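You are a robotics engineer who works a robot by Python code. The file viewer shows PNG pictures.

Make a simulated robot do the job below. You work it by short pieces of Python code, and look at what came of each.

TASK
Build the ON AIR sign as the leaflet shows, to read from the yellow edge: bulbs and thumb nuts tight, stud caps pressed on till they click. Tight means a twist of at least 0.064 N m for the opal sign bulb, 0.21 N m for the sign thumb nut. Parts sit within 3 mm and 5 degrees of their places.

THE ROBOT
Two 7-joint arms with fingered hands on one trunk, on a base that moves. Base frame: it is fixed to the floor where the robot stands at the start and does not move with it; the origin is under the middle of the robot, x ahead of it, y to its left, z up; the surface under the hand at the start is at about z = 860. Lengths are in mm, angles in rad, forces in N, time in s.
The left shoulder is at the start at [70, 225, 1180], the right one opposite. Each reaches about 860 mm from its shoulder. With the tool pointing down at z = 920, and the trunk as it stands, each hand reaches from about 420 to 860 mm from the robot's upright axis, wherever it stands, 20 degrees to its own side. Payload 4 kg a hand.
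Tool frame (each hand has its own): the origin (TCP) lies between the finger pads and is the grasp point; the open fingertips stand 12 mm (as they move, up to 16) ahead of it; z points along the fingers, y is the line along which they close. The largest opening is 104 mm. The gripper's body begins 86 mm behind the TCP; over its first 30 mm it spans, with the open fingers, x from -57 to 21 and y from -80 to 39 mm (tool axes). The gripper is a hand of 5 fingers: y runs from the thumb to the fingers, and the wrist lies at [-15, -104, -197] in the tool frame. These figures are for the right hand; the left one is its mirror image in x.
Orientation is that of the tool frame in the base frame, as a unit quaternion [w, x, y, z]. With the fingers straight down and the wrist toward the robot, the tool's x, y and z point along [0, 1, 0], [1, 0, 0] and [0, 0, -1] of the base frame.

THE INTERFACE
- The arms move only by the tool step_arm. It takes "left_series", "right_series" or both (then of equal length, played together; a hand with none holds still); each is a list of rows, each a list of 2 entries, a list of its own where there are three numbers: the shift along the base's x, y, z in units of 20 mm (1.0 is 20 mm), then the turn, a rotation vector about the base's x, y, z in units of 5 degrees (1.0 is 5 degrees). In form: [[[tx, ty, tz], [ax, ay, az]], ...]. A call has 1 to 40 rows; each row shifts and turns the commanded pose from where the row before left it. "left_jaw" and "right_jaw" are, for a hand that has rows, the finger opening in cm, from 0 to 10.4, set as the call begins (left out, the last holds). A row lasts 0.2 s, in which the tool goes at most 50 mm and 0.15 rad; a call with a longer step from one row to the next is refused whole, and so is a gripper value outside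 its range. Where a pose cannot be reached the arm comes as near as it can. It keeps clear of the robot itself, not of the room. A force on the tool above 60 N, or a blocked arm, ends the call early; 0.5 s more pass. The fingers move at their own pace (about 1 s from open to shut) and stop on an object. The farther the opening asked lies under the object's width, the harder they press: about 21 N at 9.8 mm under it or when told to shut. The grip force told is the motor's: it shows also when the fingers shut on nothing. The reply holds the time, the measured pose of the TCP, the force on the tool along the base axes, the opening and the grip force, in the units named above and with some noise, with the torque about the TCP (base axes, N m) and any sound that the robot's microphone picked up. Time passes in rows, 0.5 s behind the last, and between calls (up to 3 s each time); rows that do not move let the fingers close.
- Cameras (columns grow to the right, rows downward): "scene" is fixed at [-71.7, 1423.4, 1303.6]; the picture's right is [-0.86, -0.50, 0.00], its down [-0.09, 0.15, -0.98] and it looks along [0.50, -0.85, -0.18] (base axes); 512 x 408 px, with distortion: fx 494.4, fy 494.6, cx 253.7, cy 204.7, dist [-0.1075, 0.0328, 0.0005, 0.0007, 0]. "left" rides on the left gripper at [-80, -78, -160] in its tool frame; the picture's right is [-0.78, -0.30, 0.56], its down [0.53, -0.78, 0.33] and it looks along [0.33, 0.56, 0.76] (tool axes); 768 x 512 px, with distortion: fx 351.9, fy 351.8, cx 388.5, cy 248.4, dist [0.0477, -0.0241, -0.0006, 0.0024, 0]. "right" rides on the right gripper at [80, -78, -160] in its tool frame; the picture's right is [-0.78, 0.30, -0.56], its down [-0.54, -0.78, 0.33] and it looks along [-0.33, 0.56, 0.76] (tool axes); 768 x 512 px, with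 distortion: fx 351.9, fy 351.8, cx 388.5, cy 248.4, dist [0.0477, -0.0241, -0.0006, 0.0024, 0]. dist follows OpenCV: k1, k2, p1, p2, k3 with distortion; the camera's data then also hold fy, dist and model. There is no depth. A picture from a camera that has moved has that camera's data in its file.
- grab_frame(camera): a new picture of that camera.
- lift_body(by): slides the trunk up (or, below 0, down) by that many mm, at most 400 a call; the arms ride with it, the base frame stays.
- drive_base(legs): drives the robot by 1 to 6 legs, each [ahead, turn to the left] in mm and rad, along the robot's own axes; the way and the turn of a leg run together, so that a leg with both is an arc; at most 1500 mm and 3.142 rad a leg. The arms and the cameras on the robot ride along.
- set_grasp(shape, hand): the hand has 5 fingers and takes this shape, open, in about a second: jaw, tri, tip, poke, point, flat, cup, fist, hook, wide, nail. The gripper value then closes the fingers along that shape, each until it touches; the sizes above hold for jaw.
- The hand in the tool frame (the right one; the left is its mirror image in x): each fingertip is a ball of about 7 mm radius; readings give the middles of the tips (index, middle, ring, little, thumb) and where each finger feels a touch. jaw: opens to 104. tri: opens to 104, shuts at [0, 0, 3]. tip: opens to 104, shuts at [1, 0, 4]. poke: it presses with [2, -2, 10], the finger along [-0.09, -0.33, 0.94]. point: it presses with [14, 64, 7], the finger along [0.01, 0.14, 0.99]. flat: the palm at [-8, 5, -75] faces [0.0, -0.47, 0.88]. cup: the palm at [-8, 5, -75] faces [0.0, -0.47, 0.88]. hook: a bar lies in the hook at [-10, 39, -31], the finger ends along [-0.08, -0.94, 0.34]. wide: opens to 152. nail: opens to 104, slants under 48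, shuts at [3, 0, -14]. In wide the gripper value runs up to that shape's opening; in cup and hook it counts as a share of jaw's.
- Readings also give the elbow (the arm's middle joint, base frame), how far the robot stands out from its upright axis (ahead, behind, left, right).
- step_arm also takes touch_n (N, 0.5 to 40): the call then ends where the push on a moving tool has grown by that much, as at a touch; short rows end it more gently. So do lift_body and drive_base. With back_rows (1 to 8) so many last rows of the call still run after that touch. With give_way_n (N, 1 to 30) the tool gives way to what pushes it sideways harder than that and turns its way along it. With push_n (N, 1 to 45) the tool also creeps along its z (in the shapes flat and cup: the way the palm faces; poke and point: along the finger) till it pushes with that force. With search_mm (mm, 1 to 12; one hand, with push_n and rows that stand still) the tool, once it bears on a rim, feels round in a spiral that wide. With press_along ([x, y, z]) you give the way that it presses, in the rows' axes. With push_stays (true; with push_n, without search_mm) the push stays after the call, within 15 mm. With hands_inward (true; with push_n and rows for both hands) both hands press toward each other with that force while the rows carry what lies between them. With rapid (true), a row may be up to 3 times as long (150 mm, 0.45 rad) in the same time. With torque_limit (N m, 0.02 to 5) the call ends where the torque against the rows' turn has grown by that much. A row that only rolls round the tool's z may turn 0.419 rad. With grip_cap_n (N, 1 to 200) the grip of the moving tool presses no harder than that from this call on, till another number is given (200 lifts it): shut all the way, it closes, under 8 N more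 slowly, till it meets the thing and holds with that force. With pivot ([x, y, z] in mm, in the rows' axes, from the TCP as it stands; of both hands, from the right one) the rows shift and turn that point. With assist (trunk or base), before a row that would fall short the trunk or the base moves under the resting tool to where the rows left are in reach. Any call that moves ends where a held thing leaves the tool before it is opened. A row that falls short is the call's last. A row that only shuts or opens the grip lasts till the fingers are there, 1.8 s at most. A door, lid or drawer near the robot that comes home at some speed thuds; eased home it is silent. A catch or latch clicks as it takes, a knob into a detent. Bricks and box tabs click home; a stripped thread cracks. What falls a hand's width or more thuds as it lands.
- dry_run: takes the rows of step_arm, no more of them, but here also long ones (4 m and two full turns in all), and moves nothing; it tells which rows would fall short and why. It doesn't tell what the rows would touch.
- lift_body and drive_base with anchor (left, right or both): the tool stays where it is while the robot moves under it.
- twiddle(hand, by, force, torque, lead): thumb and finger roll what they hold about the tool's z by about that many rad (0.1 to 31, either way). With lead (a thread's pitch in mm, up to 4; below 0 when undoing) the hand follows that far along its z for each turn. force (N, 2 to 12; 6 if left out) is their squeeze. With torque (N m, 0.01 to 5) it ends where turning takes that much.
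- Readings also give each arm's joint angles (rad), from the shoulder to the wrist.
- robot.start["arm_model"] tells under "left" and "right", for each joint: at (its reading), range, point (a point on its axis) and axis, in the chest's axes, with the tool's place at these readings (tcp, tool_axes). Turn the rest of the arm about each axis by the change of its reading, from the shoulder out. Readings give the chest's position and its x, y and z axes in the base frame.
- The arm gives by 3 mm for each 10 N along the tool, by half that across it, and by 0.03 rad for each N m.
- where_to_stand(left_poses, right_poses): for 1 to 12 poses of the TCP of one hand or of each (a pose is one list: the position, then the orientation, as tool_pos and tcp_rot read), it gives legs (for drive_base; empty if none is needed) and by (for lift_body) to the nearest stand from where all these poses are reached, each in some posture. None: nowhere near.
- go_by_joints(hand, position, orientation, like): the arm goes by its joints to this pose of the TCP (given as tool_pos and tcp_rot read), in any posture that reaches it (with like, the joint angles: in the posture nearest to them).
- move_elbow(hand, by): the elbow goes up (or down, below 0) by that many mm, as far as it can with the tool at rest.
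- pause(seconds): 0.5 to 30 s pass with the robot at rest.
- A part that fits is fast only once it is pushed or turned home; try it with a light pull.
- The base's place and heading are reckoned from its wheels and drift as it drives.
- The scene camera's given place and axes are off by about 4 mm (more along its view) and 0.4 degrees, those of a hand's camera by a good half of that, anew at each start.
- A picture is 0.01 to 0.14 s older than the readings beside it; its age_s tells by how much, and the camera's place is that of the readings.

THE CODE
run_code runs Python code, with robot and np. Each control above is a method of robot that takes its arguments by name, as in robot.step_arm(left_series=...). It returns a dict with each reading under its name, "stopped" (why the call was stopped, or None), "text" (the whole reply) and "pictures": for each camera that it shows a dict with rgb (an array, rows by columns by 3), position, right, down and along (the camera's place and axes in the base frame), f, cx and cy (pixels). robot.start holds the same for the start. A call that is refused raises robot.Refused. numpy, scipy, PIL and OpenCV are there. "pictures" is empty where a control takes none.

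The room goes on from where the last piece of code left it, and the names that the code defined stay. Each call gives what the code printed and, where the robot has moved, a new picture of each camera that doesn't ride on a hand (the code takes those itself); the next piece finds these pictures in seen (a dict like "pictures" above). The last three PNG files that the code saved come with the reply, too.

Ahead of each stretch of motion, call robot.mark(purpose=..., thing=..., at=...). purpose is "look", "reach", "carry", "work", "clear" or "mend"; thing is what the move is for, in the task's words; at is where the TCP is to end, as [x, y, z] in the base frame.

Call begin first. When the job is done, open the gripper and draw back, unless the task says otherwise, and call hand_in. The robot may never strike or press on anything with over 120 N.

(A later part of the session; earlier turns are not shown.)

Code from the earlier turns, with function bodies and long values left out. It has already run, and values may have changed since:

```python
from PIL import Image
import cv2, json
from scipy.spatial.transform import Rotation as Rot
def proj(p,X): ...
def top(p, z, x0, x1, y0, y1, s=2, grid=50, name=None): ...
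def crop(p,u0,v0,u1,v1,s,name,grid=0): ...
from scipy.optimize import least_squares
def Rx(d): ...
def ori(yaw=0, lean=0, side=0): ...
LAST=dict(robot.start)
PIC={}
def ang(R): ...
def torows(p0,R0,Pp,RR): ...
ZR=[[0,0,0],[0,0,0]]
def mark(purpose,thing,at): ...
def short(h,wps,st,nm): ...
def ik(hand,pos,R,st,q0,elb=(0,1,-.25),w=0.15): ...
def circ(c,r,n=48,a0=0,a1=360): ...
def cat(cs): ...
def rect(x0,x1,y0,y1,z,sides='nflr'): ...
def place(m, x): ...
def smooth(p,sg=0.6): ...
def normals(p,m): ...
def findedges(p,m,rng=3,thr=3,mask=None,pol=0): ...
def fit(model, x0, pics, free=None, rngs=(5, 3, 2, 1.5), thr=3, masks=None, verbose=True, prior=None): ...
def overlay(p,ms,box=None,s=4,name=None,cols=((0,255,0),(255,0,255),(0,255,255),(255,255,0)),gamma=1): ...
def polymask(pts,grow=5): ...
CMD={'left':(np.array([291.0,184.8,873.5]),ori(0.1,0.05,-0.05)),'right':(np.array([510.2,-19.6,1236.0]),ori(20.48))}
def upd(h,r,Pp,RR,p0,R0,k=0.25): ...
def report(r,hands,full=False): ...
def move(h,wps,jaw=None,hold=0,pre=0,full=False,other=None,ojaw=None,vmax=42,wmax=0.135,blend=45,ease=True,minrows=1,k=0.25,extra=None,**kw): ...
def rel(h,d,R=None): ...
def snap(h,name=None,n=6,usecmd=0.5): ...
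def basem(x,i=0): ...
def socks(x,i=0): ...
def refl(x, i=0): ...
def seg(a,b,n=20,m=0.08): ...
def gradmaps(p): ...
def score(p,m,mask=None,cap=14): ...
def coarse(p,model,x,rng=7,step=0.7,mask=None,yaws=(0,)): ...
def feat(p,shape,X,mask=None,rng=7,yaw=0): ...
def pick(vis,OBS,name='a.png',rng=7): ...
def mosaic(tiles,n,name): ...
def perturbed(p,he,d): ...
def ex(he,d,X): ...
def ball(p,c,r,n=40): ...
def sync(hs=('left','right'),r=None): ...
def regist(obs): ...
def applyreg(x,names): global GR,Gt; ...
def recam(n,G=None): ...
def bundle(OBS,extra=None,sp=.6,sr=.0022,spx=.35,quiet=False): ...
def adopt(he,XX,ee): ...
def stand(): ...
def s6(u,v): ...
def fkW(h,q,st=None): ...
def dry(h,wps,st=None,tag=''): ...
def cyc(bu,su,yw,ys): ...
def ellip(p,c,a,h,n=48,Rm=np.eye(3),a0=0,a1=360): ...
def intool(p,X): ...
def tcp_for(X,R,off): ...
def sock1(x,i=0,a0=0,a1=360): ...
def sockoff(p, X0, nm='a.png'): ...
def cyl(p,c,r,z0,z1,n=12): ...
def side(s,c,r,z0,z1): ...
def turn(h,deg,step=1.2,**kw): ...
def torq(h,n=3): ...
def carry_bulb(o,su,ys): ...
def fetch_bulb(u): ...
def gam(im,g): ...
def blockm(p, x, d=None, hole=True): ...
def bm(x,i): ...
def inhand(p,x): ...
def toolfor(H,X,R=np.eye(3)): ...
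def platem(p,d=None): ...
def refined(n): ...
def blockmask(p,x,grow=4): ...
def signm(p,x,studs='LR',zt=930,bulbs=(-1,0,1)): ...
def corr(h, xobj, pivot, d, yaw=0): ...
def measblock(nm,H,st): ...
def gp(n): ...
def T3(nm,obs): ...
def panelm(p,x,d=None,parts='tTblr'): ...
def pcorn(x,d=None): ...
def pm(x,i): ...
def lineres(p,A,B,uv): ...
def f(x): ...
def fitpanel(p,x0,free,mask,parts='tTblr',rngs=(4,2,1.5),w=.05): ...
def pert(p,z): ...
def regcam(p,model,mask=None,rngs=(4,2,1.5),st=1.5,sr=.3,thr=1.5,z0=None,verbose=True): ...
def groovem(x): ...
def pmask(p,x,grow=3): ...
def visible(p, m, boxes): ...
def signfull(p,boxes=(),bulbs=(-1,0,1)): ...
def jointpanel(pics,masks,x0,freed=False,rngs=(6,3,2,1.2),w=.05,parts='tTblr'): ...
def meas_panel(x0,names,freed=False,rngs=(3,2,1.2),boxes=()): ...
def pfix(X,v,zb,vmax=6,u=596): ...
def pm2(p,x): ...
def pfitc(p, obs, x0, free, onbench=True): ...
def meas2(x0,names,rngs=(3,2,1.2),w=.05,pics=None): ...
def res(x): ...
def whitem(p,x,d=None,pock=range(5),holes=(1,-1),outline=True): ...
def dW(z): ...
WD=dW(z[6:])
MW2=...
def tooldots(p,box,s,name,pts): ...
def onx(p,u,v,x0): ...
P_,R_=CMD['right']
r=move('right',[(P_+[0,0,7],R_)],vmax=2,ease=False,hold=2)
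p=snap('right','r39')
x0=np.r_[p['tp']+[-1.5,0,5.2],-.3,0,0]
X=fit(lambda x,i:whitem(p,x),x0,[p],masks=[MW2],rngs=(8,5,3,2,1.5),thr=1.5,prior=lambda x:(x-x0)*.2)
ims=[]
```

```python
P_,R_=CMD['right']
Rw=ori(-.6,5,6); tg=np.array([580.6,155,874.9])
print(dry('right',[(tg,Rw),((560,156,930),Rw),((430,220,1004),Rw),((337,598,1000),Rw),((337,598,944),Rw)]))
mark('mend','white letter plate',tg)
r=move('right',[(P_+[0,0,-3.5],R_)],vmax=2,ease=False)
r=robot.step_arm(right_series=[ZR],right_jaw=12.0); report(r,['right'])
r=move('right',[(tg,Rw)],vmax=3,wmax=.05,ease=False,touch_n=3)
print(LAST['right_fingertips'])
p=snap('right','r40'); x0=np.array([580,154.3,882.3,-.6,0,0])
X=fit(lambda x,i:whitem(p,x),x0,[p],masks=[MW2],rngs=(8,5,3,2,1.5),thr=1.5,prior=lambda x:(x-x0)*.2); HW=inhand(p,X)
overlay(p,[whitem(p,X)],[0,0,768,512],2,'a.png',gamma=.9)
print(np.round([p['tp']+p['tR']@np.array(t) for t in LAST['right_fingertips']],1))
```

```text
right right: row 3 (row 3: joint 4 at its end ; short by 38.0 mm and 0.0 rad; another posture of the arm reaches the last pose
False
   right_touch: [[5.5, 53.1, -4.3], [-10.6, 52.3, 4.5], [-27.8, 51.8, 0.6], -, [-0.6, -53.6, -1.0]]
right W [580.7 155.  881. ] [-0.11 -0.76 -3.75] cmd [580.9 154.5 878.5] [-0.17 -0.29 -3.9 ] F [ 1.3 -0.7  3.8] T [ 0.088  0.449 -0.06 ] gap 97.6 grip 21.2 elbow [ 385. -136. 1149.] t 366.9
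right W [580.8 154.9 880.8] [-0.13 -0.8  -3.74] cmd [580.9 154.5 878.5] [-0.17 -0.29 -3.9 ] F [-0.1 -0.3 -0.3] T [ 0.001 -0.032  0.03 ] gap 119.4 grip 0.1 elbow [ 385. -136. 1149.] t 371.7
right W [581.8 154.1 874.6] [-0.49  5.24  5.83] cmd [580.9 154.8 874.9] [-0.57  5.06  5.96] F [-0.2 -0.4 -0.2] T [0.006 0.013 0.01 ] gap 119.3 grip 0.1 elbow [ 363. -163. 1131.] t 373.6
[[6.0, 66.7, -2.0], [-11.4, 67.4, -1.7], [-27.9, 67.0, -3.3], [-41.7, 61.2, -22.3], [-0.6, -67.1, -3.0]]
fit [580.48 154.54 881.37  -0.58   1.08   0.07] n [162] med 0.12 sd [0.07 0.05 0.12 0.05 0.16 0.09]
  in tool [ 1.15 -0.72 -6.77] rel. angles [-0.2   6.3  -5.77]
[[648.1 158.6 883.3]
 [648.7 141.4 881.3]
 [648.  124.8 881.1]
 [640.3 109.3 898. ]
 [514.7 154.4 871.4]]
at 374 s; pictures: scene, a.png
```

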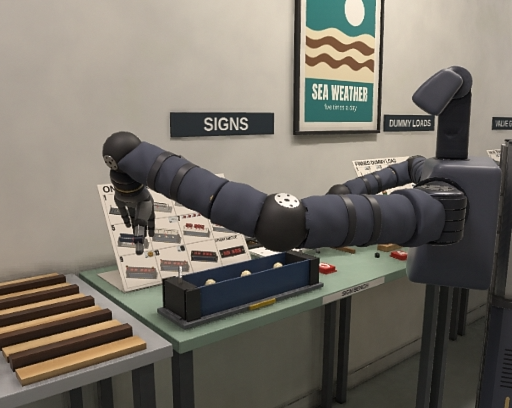

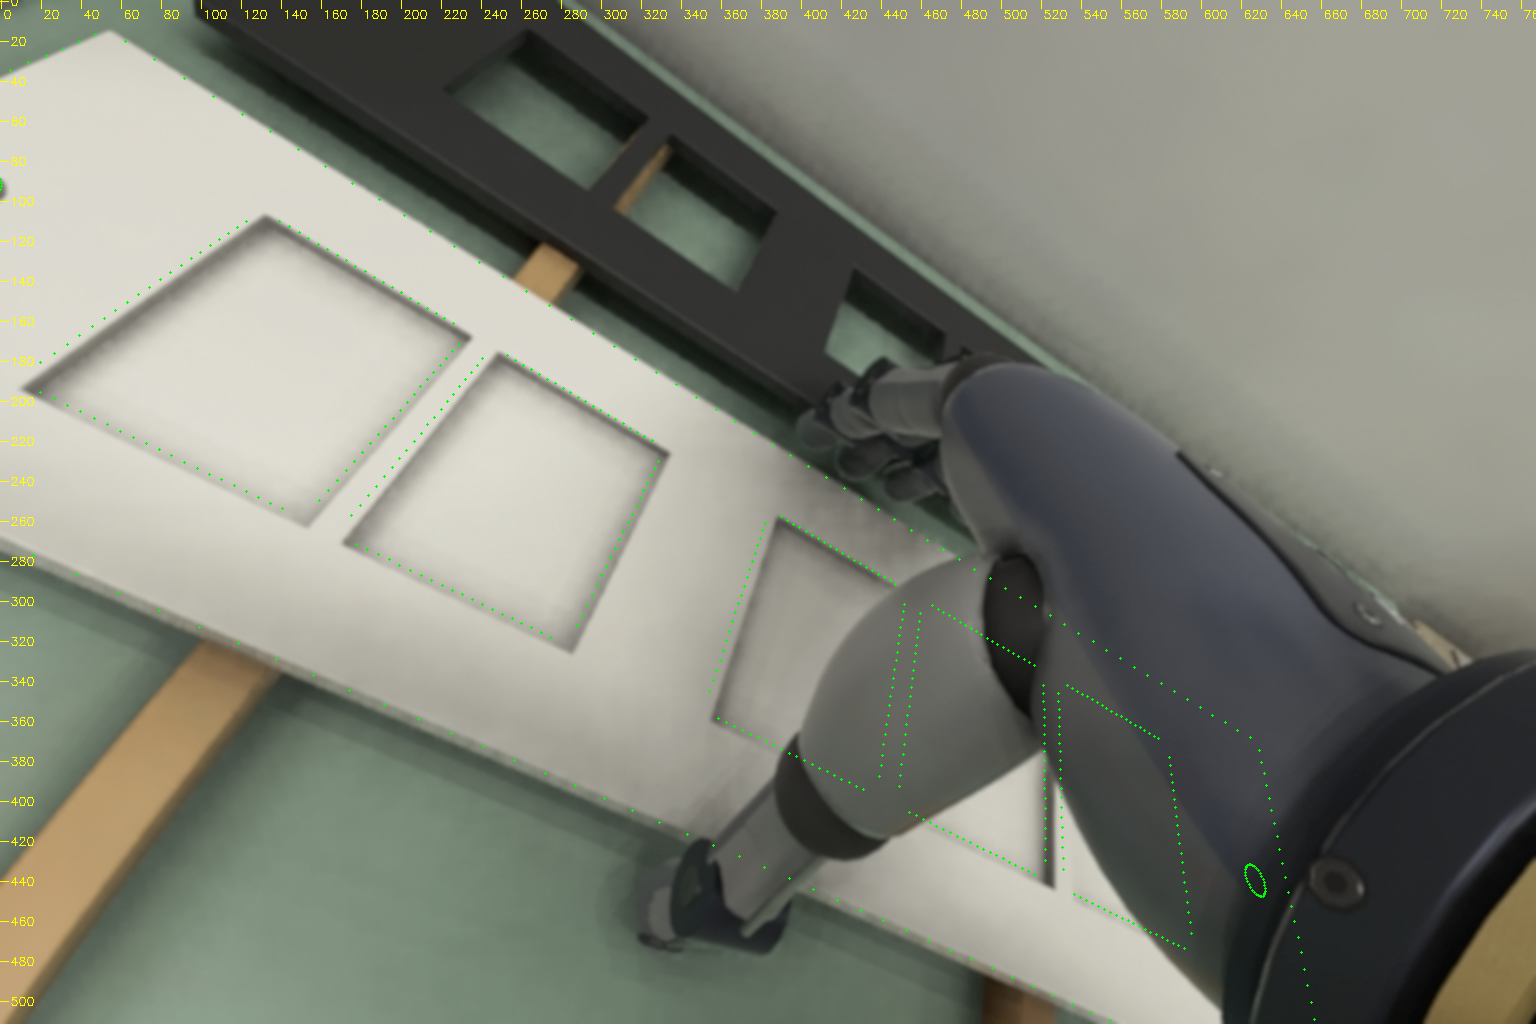

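```python
def fitw(p,x0,mask,w=.2,rngs=(4,2.5,1.5),search=True):
    x0=np.array(x0,float)
    if search:
        s_,x0,f=coarse(p,lambda x:whitem(p,x),x0,rng=4,step=.8,mask=mask)
    return fit(lambda x,i:whitem(p,x),x0,[p],masks=[mask],rngs=rngs,thr=1.5,prior=lambda x:(x-x0)*w)
X=fitw(p,[580,153,882.3,-.6,0,0],MW2); HW=inhand(p,X)
Rw=CMD['right'][1]
print(dry('right',[((560,158,915),Rw),((490,290,1000),Rw),((420,440,1004),Rw),((337,598,1000),Rw),((337,598,944),Rw)]))
mark('mend','white letter plate',CMD['right'][0])
r=robot.step_arm(right_series=[ZR],right_jaw=8.4); report(r,['right']); print(LAST['right_fingertips'])
p=snap('right','r41'); X=fitw(p,X,MW2); HW=inhand(p,X)
overlay(p,[whitem(p,X)],[0,0,768,512],2,'a.png',gamma=.9)
```

```text
fit [578.61 152.63 882.67  -0.69  -0.11  -0.06] n [299] med 0.17 sd [0.04 0.03 0.08 0.02 0.11 0.04]
  in tool [-0.64 -2.43 -8.42] rel. angles [-0.18  5.11 -5.9 ]
 right every row is in reach
True
   right_touch: [[6.4, 55.9, -2.3], [-10.9, 55.8, 1.7], [-27.3, 56.4, -1.6], -, [1.1, -51.1, -10.7]]
right W [580.7 154.5 875.2] [-0.4   5.33  5.83] cmd [580.9 154.8 874.9] [-0.57  5.06  5.96] F [-1.   0.5  0.7] T [0.02  0.232 0.03 ] gap 99.9 grip 20.9 elbow [ 362. -168. 1135.] t 374.5
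[[6.2, 61.1, 0.5], [-10.8, 60.0, 2.9], [-28.1, 59.9, -1.2], [-41.6, 50.0, -16.0], [1.3, -58.8, 1.5]]
fit [581.44 153.48 882.41  -1.36  -0.21  -0.06] n [315] med 0.2 sd [0.05 0.03 0.11 0.03 0.13 0.05]
  in tool [-0.3   1.38 -7.23] rel. angles [-0.94  5.02 -5.98]
at 375 s; pictures: scene, a.png
```

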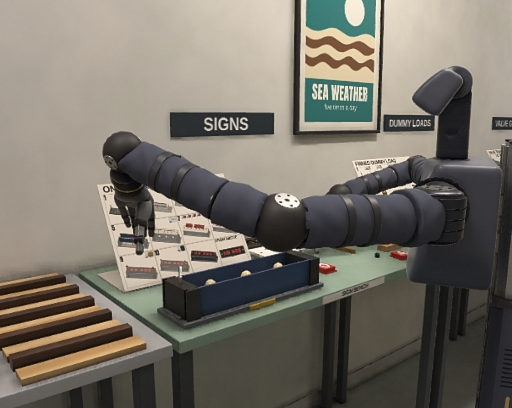

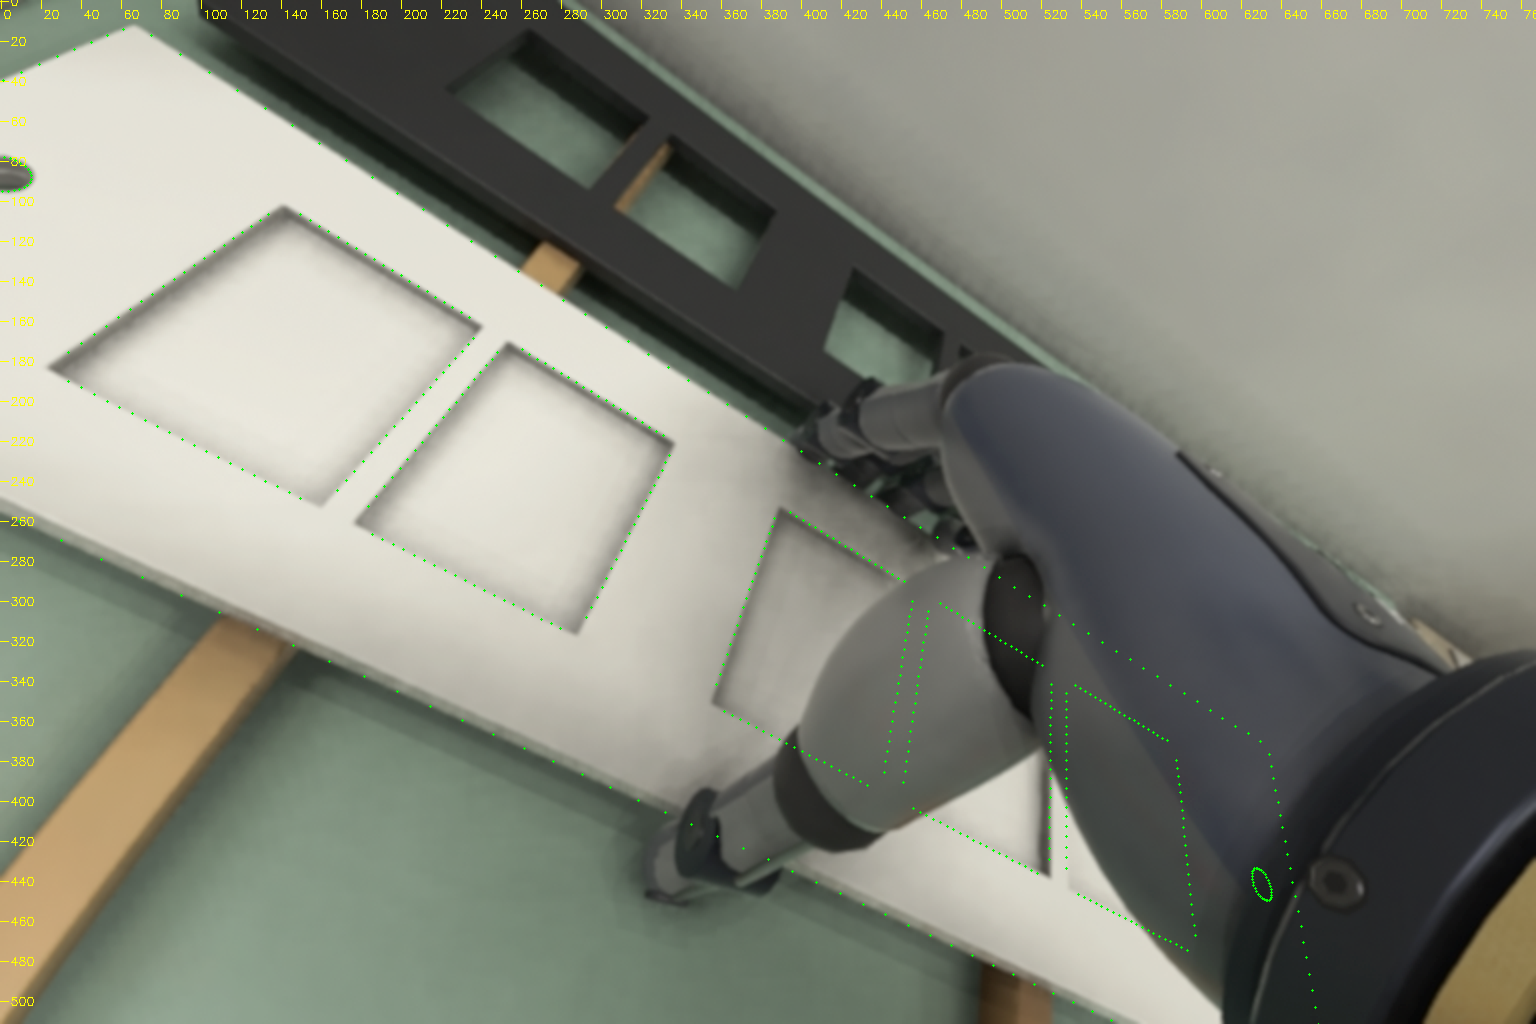

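```python
P_,R_=CMD['right']
mark('carry','white letter plate',(337.4,596,1000))
r=move('right',[(P_+[0,0,8],R_)],vmax=2,ease=False,hold=2)
print(r.get('right_mean force'))
p=snap('right','r42'); x0=np.r_[p['tp']+p['tR']@HW[0]-[0,0,1],X[3],0,0]
X=fitw(p,x0,MW2,rngs=(6,4,2.5,1.5),w=.1); H2=inhand(p,X)
overlay(p,[whitem(p,X)],[0,0,768,512],2,'a.png',gamma=.9); print(LAST['right_fingertips'])
```

```text
right_touch: [[5.9, 55.8, -0.3], [-10.4, 56.2, 2.2], [-28.3, 56.1, -3.2], -, [0.0, -51.7, -9.9]]
right W [581.9 155.9 883.4] [-0.54  5.24  5.96] cmd [581.1 155.  882.9] [-0.56  5.1   5.96] F [ 0.6 -1.1 -2.9] T [ 0.02  -0.025 -0.01 ] gap 100.6 grip 21.2 elbow [ 361. -165. 1134.] t 376.8
[0.04, 0.22, -3.02]
fit [583.35 154.48 888.83  -0.95  -0.2   -3.12] n [312] med 0.18 sd [0.06 0.04 0.14 0.03 0.11 0.06]
  in tool [-0.84  1.94 -5.42] rel. angles [-0.39  5.   -9.11]
[[6.0, 61.3, 2.6], [-10.8, 60.0, 2.9], [-27.7, 60.7, -0.9], [-41.7, 50.9, -16.3], [-0.1, -58.4, 2.6]]
at 377 s; pictures: scene, a.png
```

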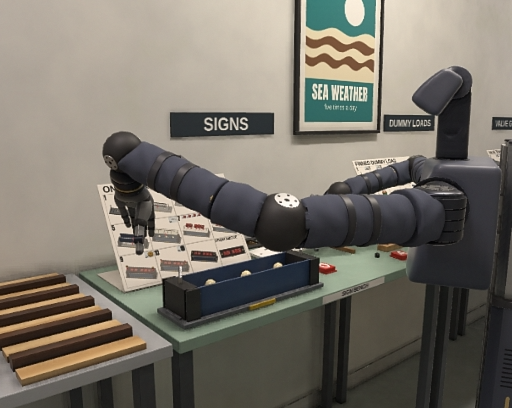

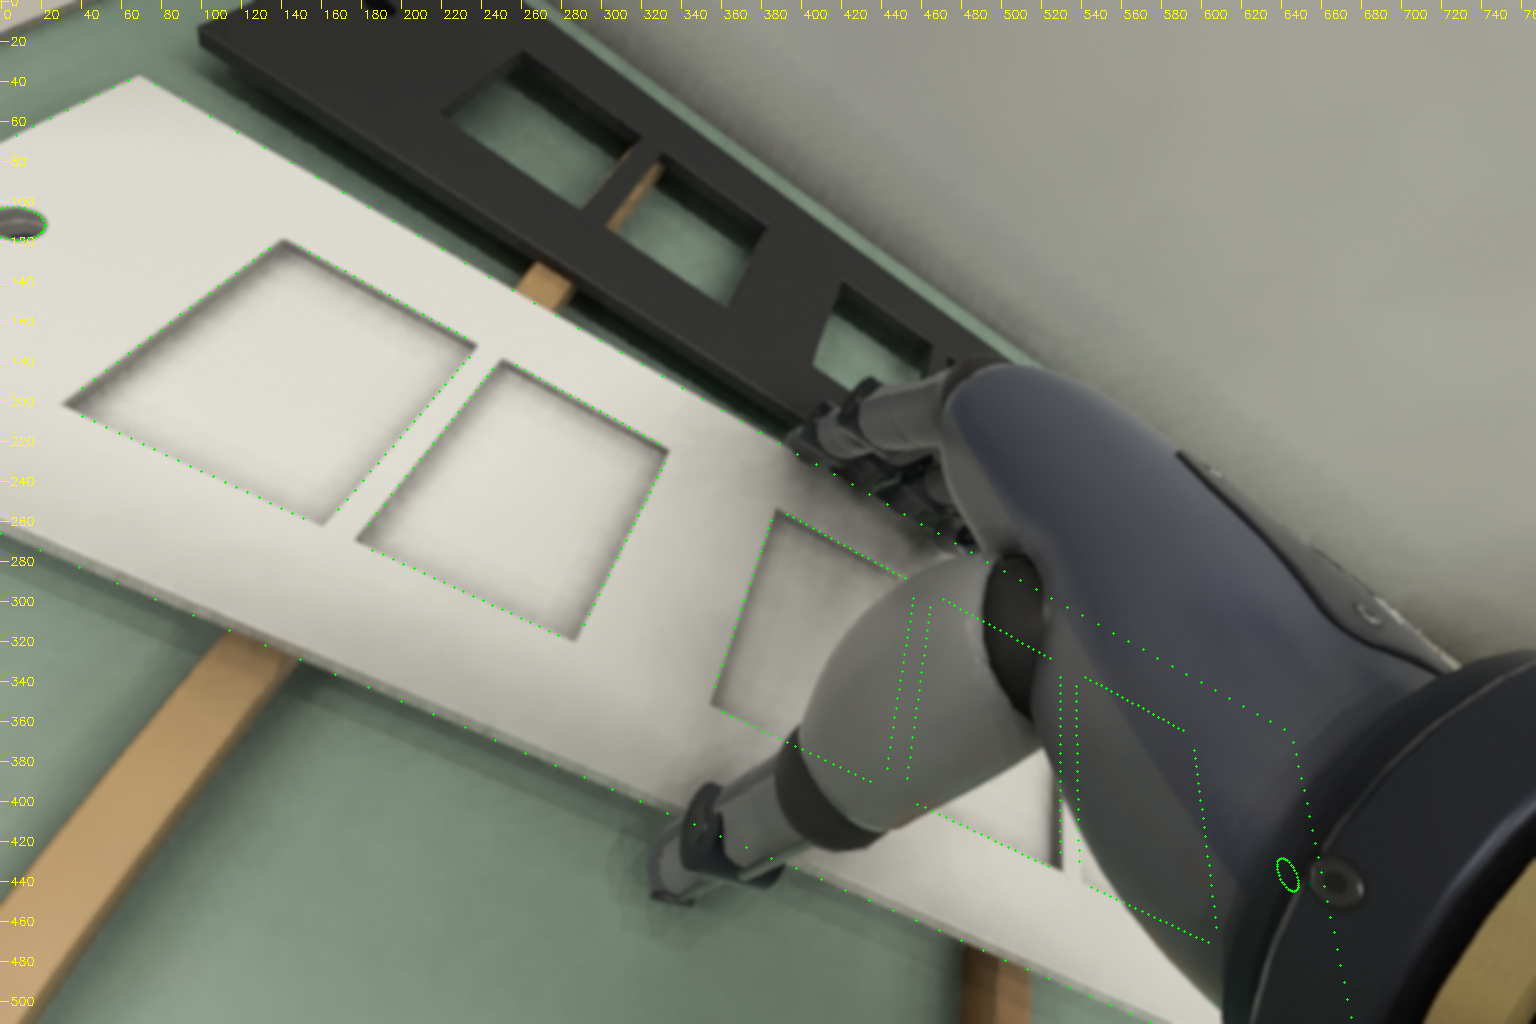

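```python
P_,R_=CMD['right']
r=move('right',[(P_+[0,0,10],Rx(3.1)@R_)],vmax=2.5,ease=False,hold=2)
print(r.get('right_mean force'))
p=snap('right','r43'); Rr=p['tR']@H2[1]; e=Rot.from_matrix(Rr).as_euler('ZYX',degrees=True); x0=np.r_[p['tp']+p['tR']@H2[0],e]
X=fitw(p,x0,MW2,rngs=(8,6,4,2.5,1.5),w=.1,search=False); H3=inhand(p,X)
overlay(p,[whitem(p,X)],[0,0,768,512],2,'a.png',gamma=.9); print(LAST['right_fingertips'])
```

```text
right_touch: [[4.2, 56.0, 1.8], [-11.2, 55.5, 2.8], [-28.3, 56.0, -2.8], -, [0.5, -52.0, -9.6]]
right W [581.1 154.3 891.3] [-0.42  5.03  9.01] cmd [581.1 154.8 892.5] [-0.53  5.06  9.05] F [-0.4 -0.1 -3.6] T [-0.013  0.006  0.04 ] gap 100.0 grip 21.5 elbow [ 348. -174. 1132.] t 378.3
[-0.05, 0.18, -3.49]
fit [582.38 152.81 895.85  -1.37   0.93  -3.49] n [325] med 0.18 sd [0.07 0.04 0.16 0.03 0.1  0.05]
  in tool [-0.73  1.71 -4.63] rel. angles [ -1.09   5.8  -12.6 ]
[[6.7, 60.0, 2.0], [-10.8, 60.0, 2.9], [-28.1, 59.7, -0.5], [-43.3, 52.2, -16.3], [1.1, -59.0, 1.0]]
at 378 s; pictures: scene, a.png
```

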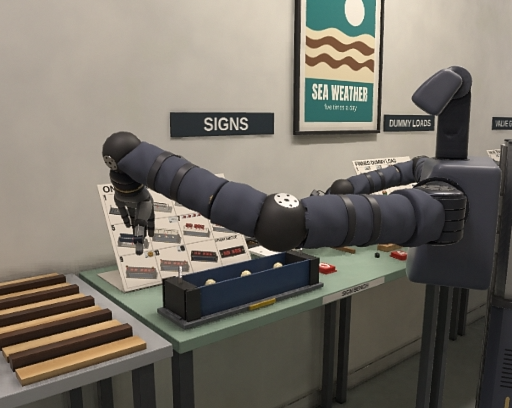

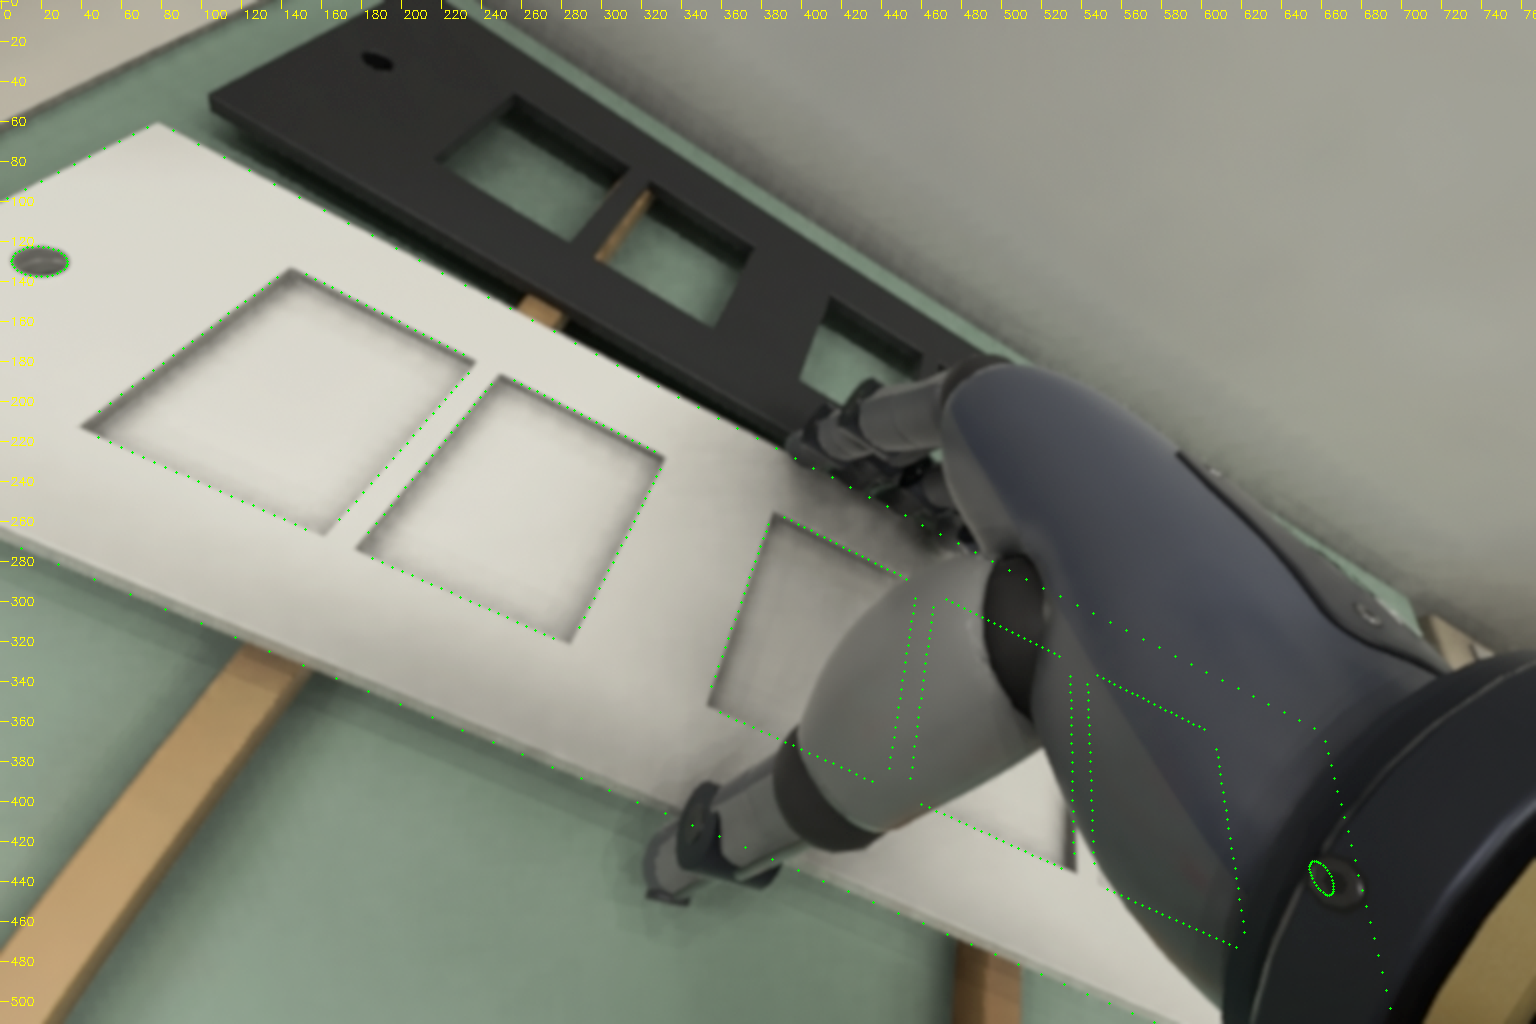

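```python
def track(Hh,name,mask=None,model=whitem,h='right',rngs=(6,4,2.5,1.5),w=.1):
    p=snap(h,name,n=3); e=Rot.from_matrix(p['tR']@Hh[1]).as_euler('ZYX',degrees=True); x0=np.r_[p['tp']+p['tR']@Hh[0],e]
    X=fit(lambda x,i:model(p,x),x0,[p],masks=[MW2 if mask is None else mask],rngs=rngs,thr=1.5,prior=lambda x:(x-x0)*w); return p,X,inhand(p,X)
for i in range(2):
    r=robot.pause(seconds=1); LAST.update(r); print(r['clock'],r['right_touch'],r['right_mean force'],r['right_gripper_force'])
    p,X,H3=track(H3,'r44')
overlay(p,[whitem(p,X)],[0,0,768,512],2,'a.png',gamma=.9); print(LAST['right_fingertips'])
```

```text
379.3 [[4.5, 55.0, 2.0], [-11.5, 54.5, 3.1], [-28.0, 55.1, -2.4], None, [1.3, -52.0, -9.7]] [0.09, 0.16, -3.31] 20.4
fit [582.13 152.57 895.9   -1.44   1.03  -2.44] n [324] med 0.18 sd [0.07 0.04 0.16 0.03 0.11 0.05]
  in tool [-0.78  1.38 -4.6 ] rel. angles [ -1.15   5.9  -11.56]
380.3 [[6.1, 55.3, 1.3], [-10.9, 54.7, 2.8], [-27.6, 55.0, -3.5], None, [0.6, -52.0, -10.4]] [0.07, -0.07, -3.44] 21.2
fit [581.89 152.37 895.81  -0.8    1.02  -2.82] n [316] med 0.2 sd [0.07 0.04 0.16 0.03 0.11 0.05]
  in tool [-0.99  1.13 -4.66] rel. angles [ -0.53   5.99 -11.89]
[[5.7, 58.8, 2.2], [-11.3, 60.3, 4.0], [-28.1, 59.7, -0.5], [-43.0, 52.8, -16.2], [-0.1, -60.6, 0.4]]
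at 380 s; pictures: scene, a.png
```

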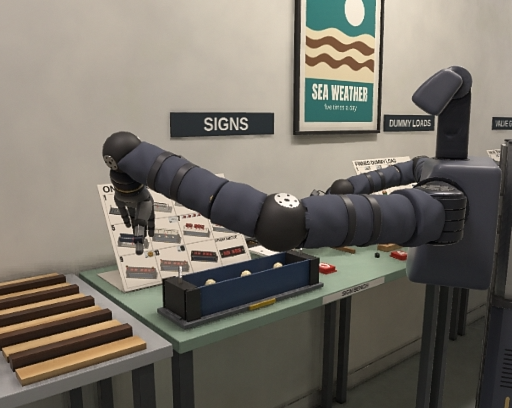

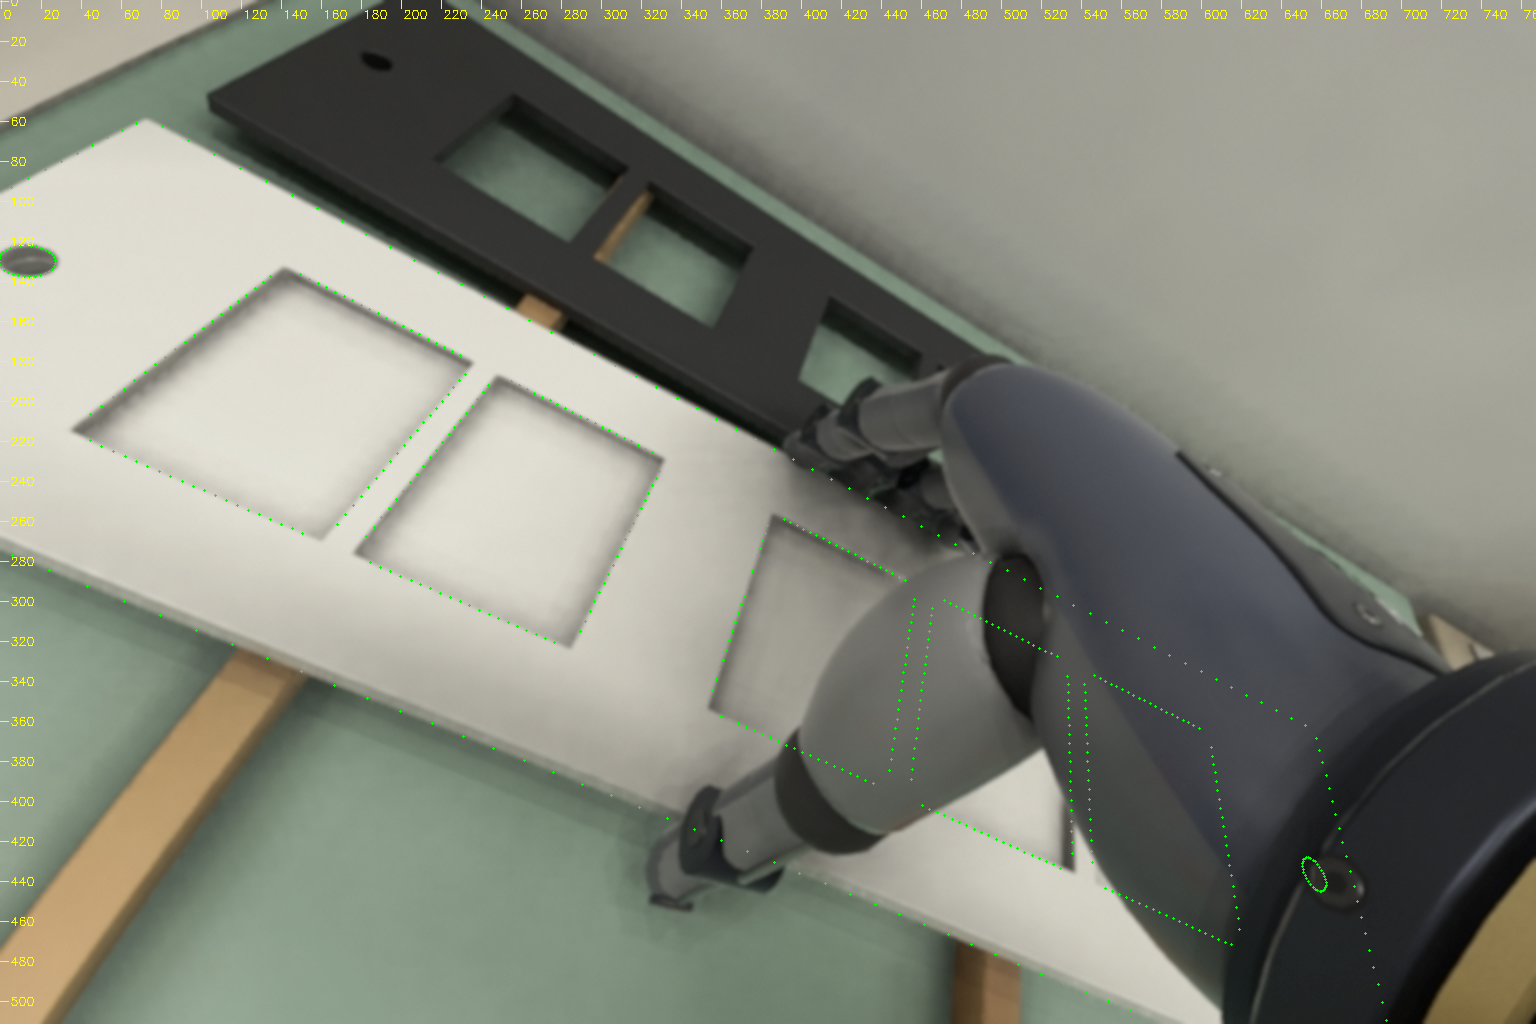

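```python
Rw=ori(0,6,10.8)
Ph=np.array([337.4,596,1007])-Rw@H3[0]; print(Ph)
wps=[((570,156,925),Rw),((528,180,960),Rw),((490,310,1000),Rw),((420,470,1008),Rw),((Ph[0],Ph[1],1008),Rw),(Ph,Rw)]
if dry('right',wps):
    mark('carry','white letter plate',Ph)
    r=move('right',wps,vmax=19,blend=40,wmax=.02,hold=2)
    p,X,H3=track(H3,'r45',rngs=(9,6,4,2.5,1.5)); q=snap('left','l24',n=3); s=snap('scene','s15',n=3)
    overlay(p,[whitem(p,X)],[0,0,768,512],2,'a.png',gamma=.9);overlay(q,[whitem(q,X)],[400,0,768,340],3,'b.png',gamma=.9);overlay(s,[whitem(s,X)],[140,210,340,335],7,'c.png',gamma=.9)
```

```text
[ 336.75865027  597.86550013 1002.5192262 ]
 right every row is in reach
   stopped in row 16 (right hand): the held thing left the tool; the commanded pose is now the measured one
right W [ 483.8  326.4 1003. ] [-0.27  6.34 10.76] cmd [ 482.5  326.3 1000.6] [-0.07  6.08 10.79] F [-1.1 -0.5  0. ] T [-0.013  0.006 -0.02 ] gap 84.1 grip 0.0 elbow [ 438.  -20. 1204.] t 383.9
fit [ 487.22  325.93 1008.89   -0.67   -6.51   -1.76] n [123] med 0.35 sd [0.12 0.12 0.19 0.05 0.24 0.09]
  in tool [ 0.67  4.06 -5.41] rel. angles [  0.82  -0.13 -12.5 ]
at 384 s; pictures: scene, a.png, b.png, c.png
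```

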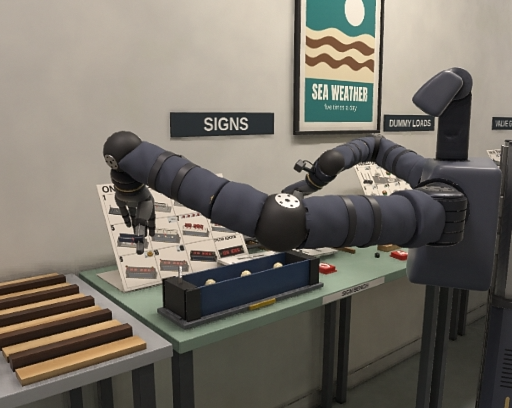

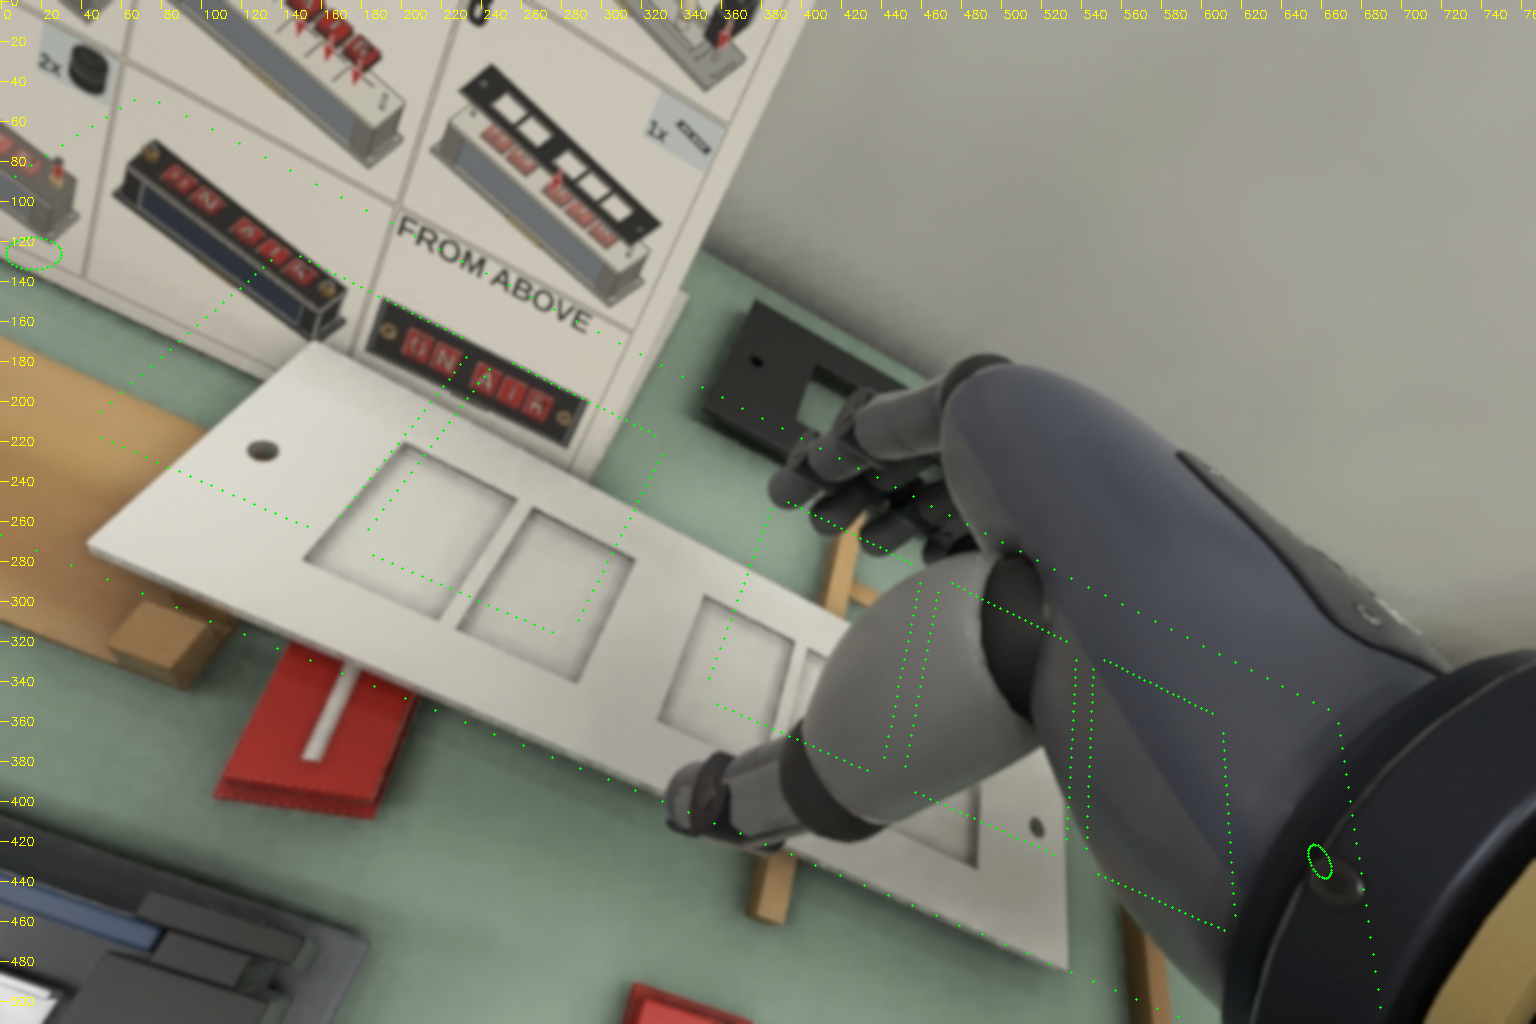

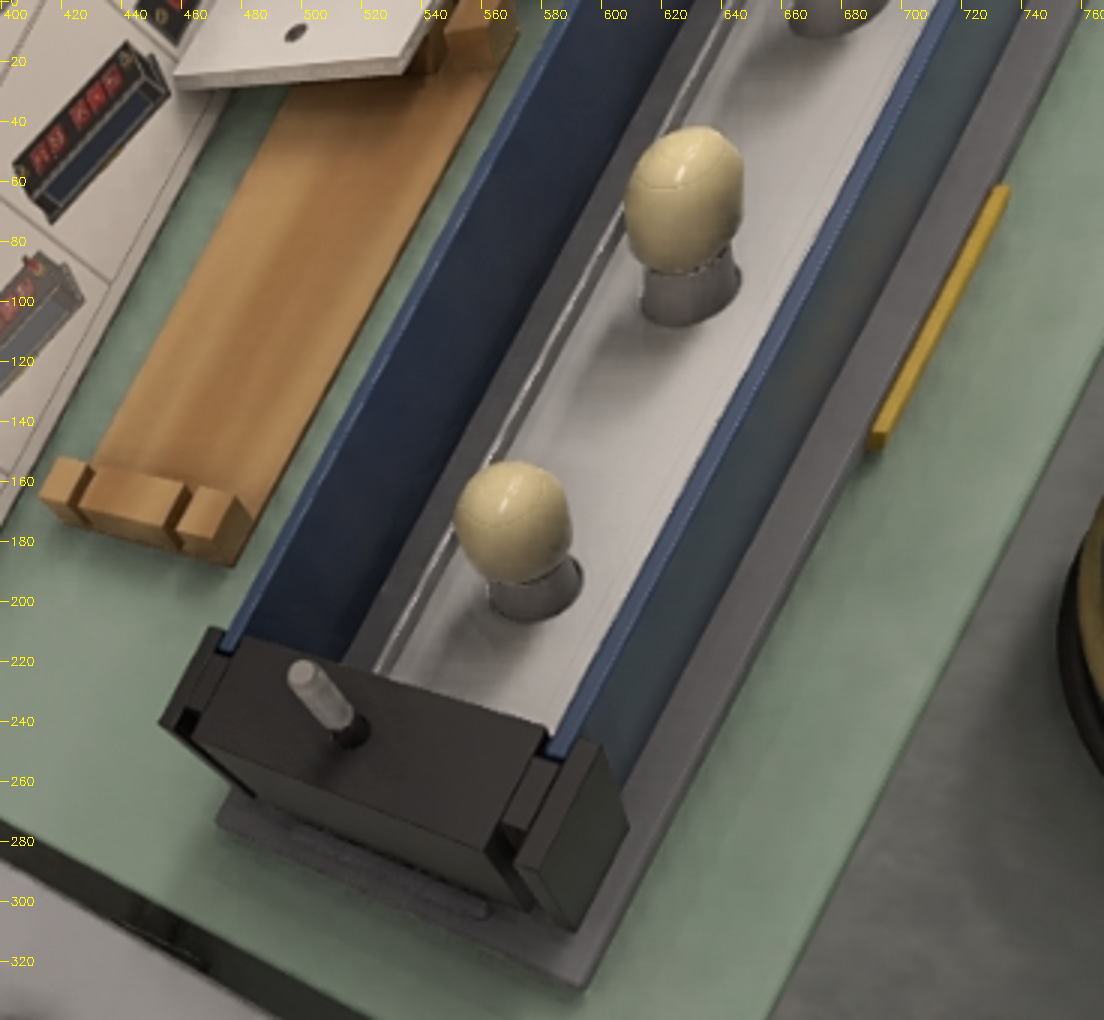

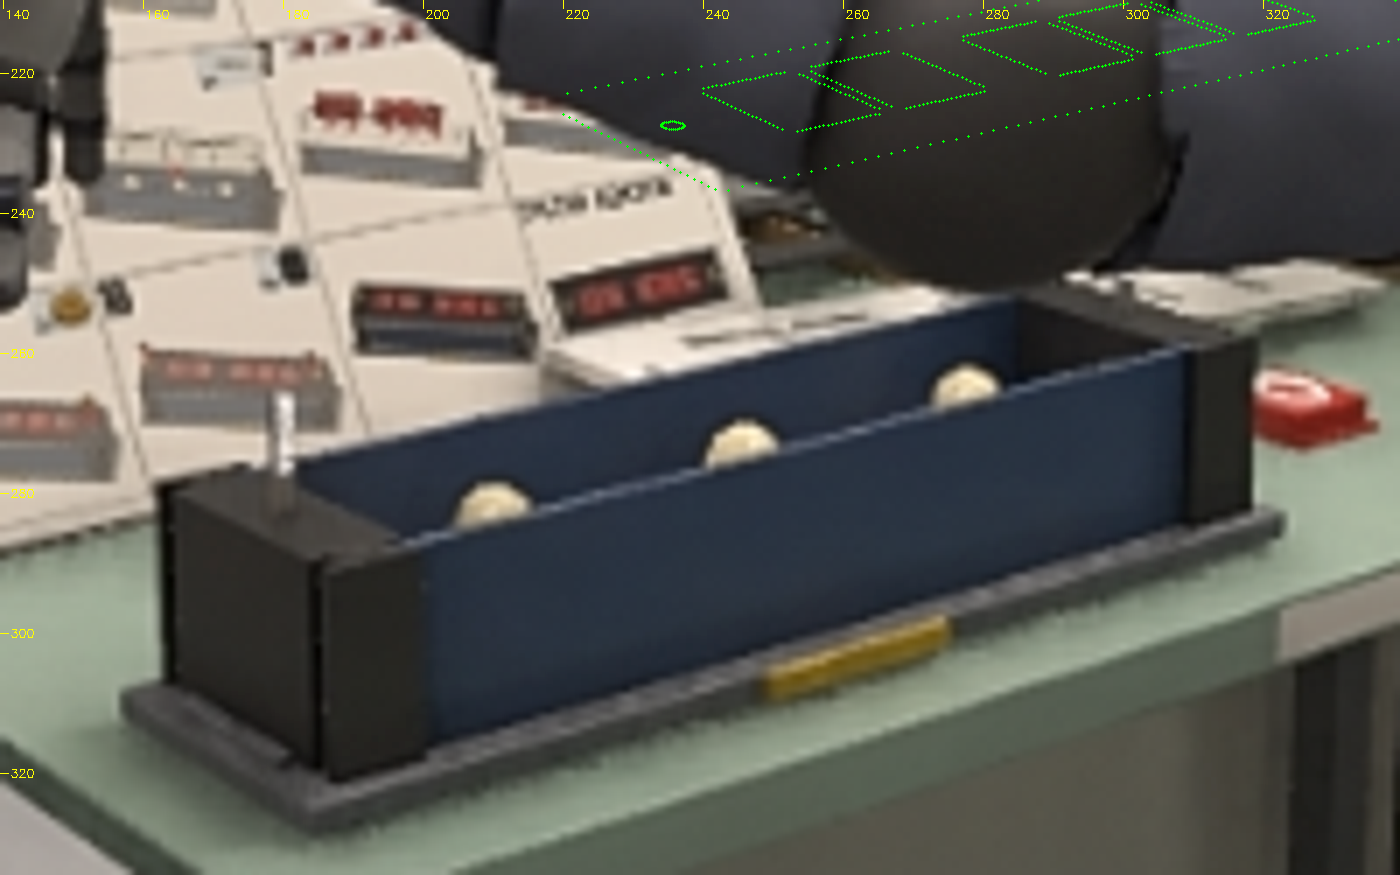

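```python
print(r['text'][-900:])
p=snap('right','r45'); q=snap('left','l24')
def wpts(x):
    d=WD; P_=np.array([[d['hw'],d['hl'],0],[-d['hw'],d['hl'],0],[-d['hw'],-d['hl'],0],[d['hw'],-d['hl'],0],[0,d['hs'],0],[0,-d['hs'],0]],float); return place((P_,P_),x)[0]
obs=[(p,0,157.5,170),(p,1,43,270),(p,2,534,485),(p,4,131.5,225),(p,5,518.5,413.5),(q,0,457.7,24.5),(q,4,498.5,10.5)]
s_=least_squares(lambda x:np.concatenate([proj(pp,wpts(x)[i])[0]-[u,v] for pp,i,u,v in obs]),[520,320,890,0,0,3]); print(np.round(s_.x,2),np.round(s_.fun,1))
MW3=polymask([(330,410),(335,385),(360,374),(395,360),(412,320),(470,275),(420,278),(382,250),(400,215),(430,190),(470,180),(500,170),(768,330),(768,512),(610,512),(520,378),(465,405),(405,425),(365,428)],5)
XW=fitw(p,s_.x,MW3,search=False); print(np.round(wpts(XW),1))
overlay(p,[whitem(p,XW)],[0,0,768,512],2,'a.png',gamma=.9)
top(p,872,380,800,20,620,2.2,50,'b.png');
```

```text
86.6, 728.6, 1136.0]
right_tool_pos: [566.5, 133.6, 1001.8]
right_tcp_rot: [-0.009, 0.821, 0.56, 0.11]
right_contact_force: [-1.2, -0.1, 0.0]
right_ft_torque: [-0.01, 0.01, -0.02]
right_finger_gap: 84.1
right_gripper_force: 0.0
right_shape: wide
right_fingertips: [[6.7, 47.0, 3.2], [-10.7, 47.1, 3.6], [-28.2, 48.0, 0.6], [-42.5, 46.3, -14.2], [-0.4, -47.0, 3.8]]
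right_joint angles: [1.944, 0.803, -1.768, 2.251, -2.089, 1.592, -1.133]
right_elbow: [404.4, -175.3, 1203.8]
right joints allow a turn about the tool's z of: [4.712, -1.396]
trunk travel left (down, up): [-617.0, 323.0]
robot x, y, heading: [51.0, 233.0, 0.129]
stands out: [701.0, 270.0, 537.0, 519.0]
chest position: [46.9, 230.7, 1121.2]
chest axes: [[0.9916, 0.129, 0.0005], [-0.129, 0.9916, 0.0014], [-0.0003, -0.0014, 1.0]]
stopped in row 16 (right hand): the held thing left the tool; the commanded pose is now the measured one
[522.12 311.78 885.93  -0.81   0.98   2.37] [-0.6  1.1  0.   0.6  0.2 -0.   0.1  0.6 -0.3  0.3 -2.2 -0.  -2.2 -0.9]
fit [521.75 311.54 886.99  -0.7   -0.18   2.69] n [438] med 0.11 sd [0.06 0.05 0.09 0.03 0.12 0.04]
[[577.9 512.5 896.6]
 [470.4 513.8 896.3]
 [465.6 110.6 877.4]
 [573.1 109.3 877.7]
 [524.  496.2 895.7]
 [519.5 126.9 878.3]]
at 384 s; pictures: a.png, b.png
```

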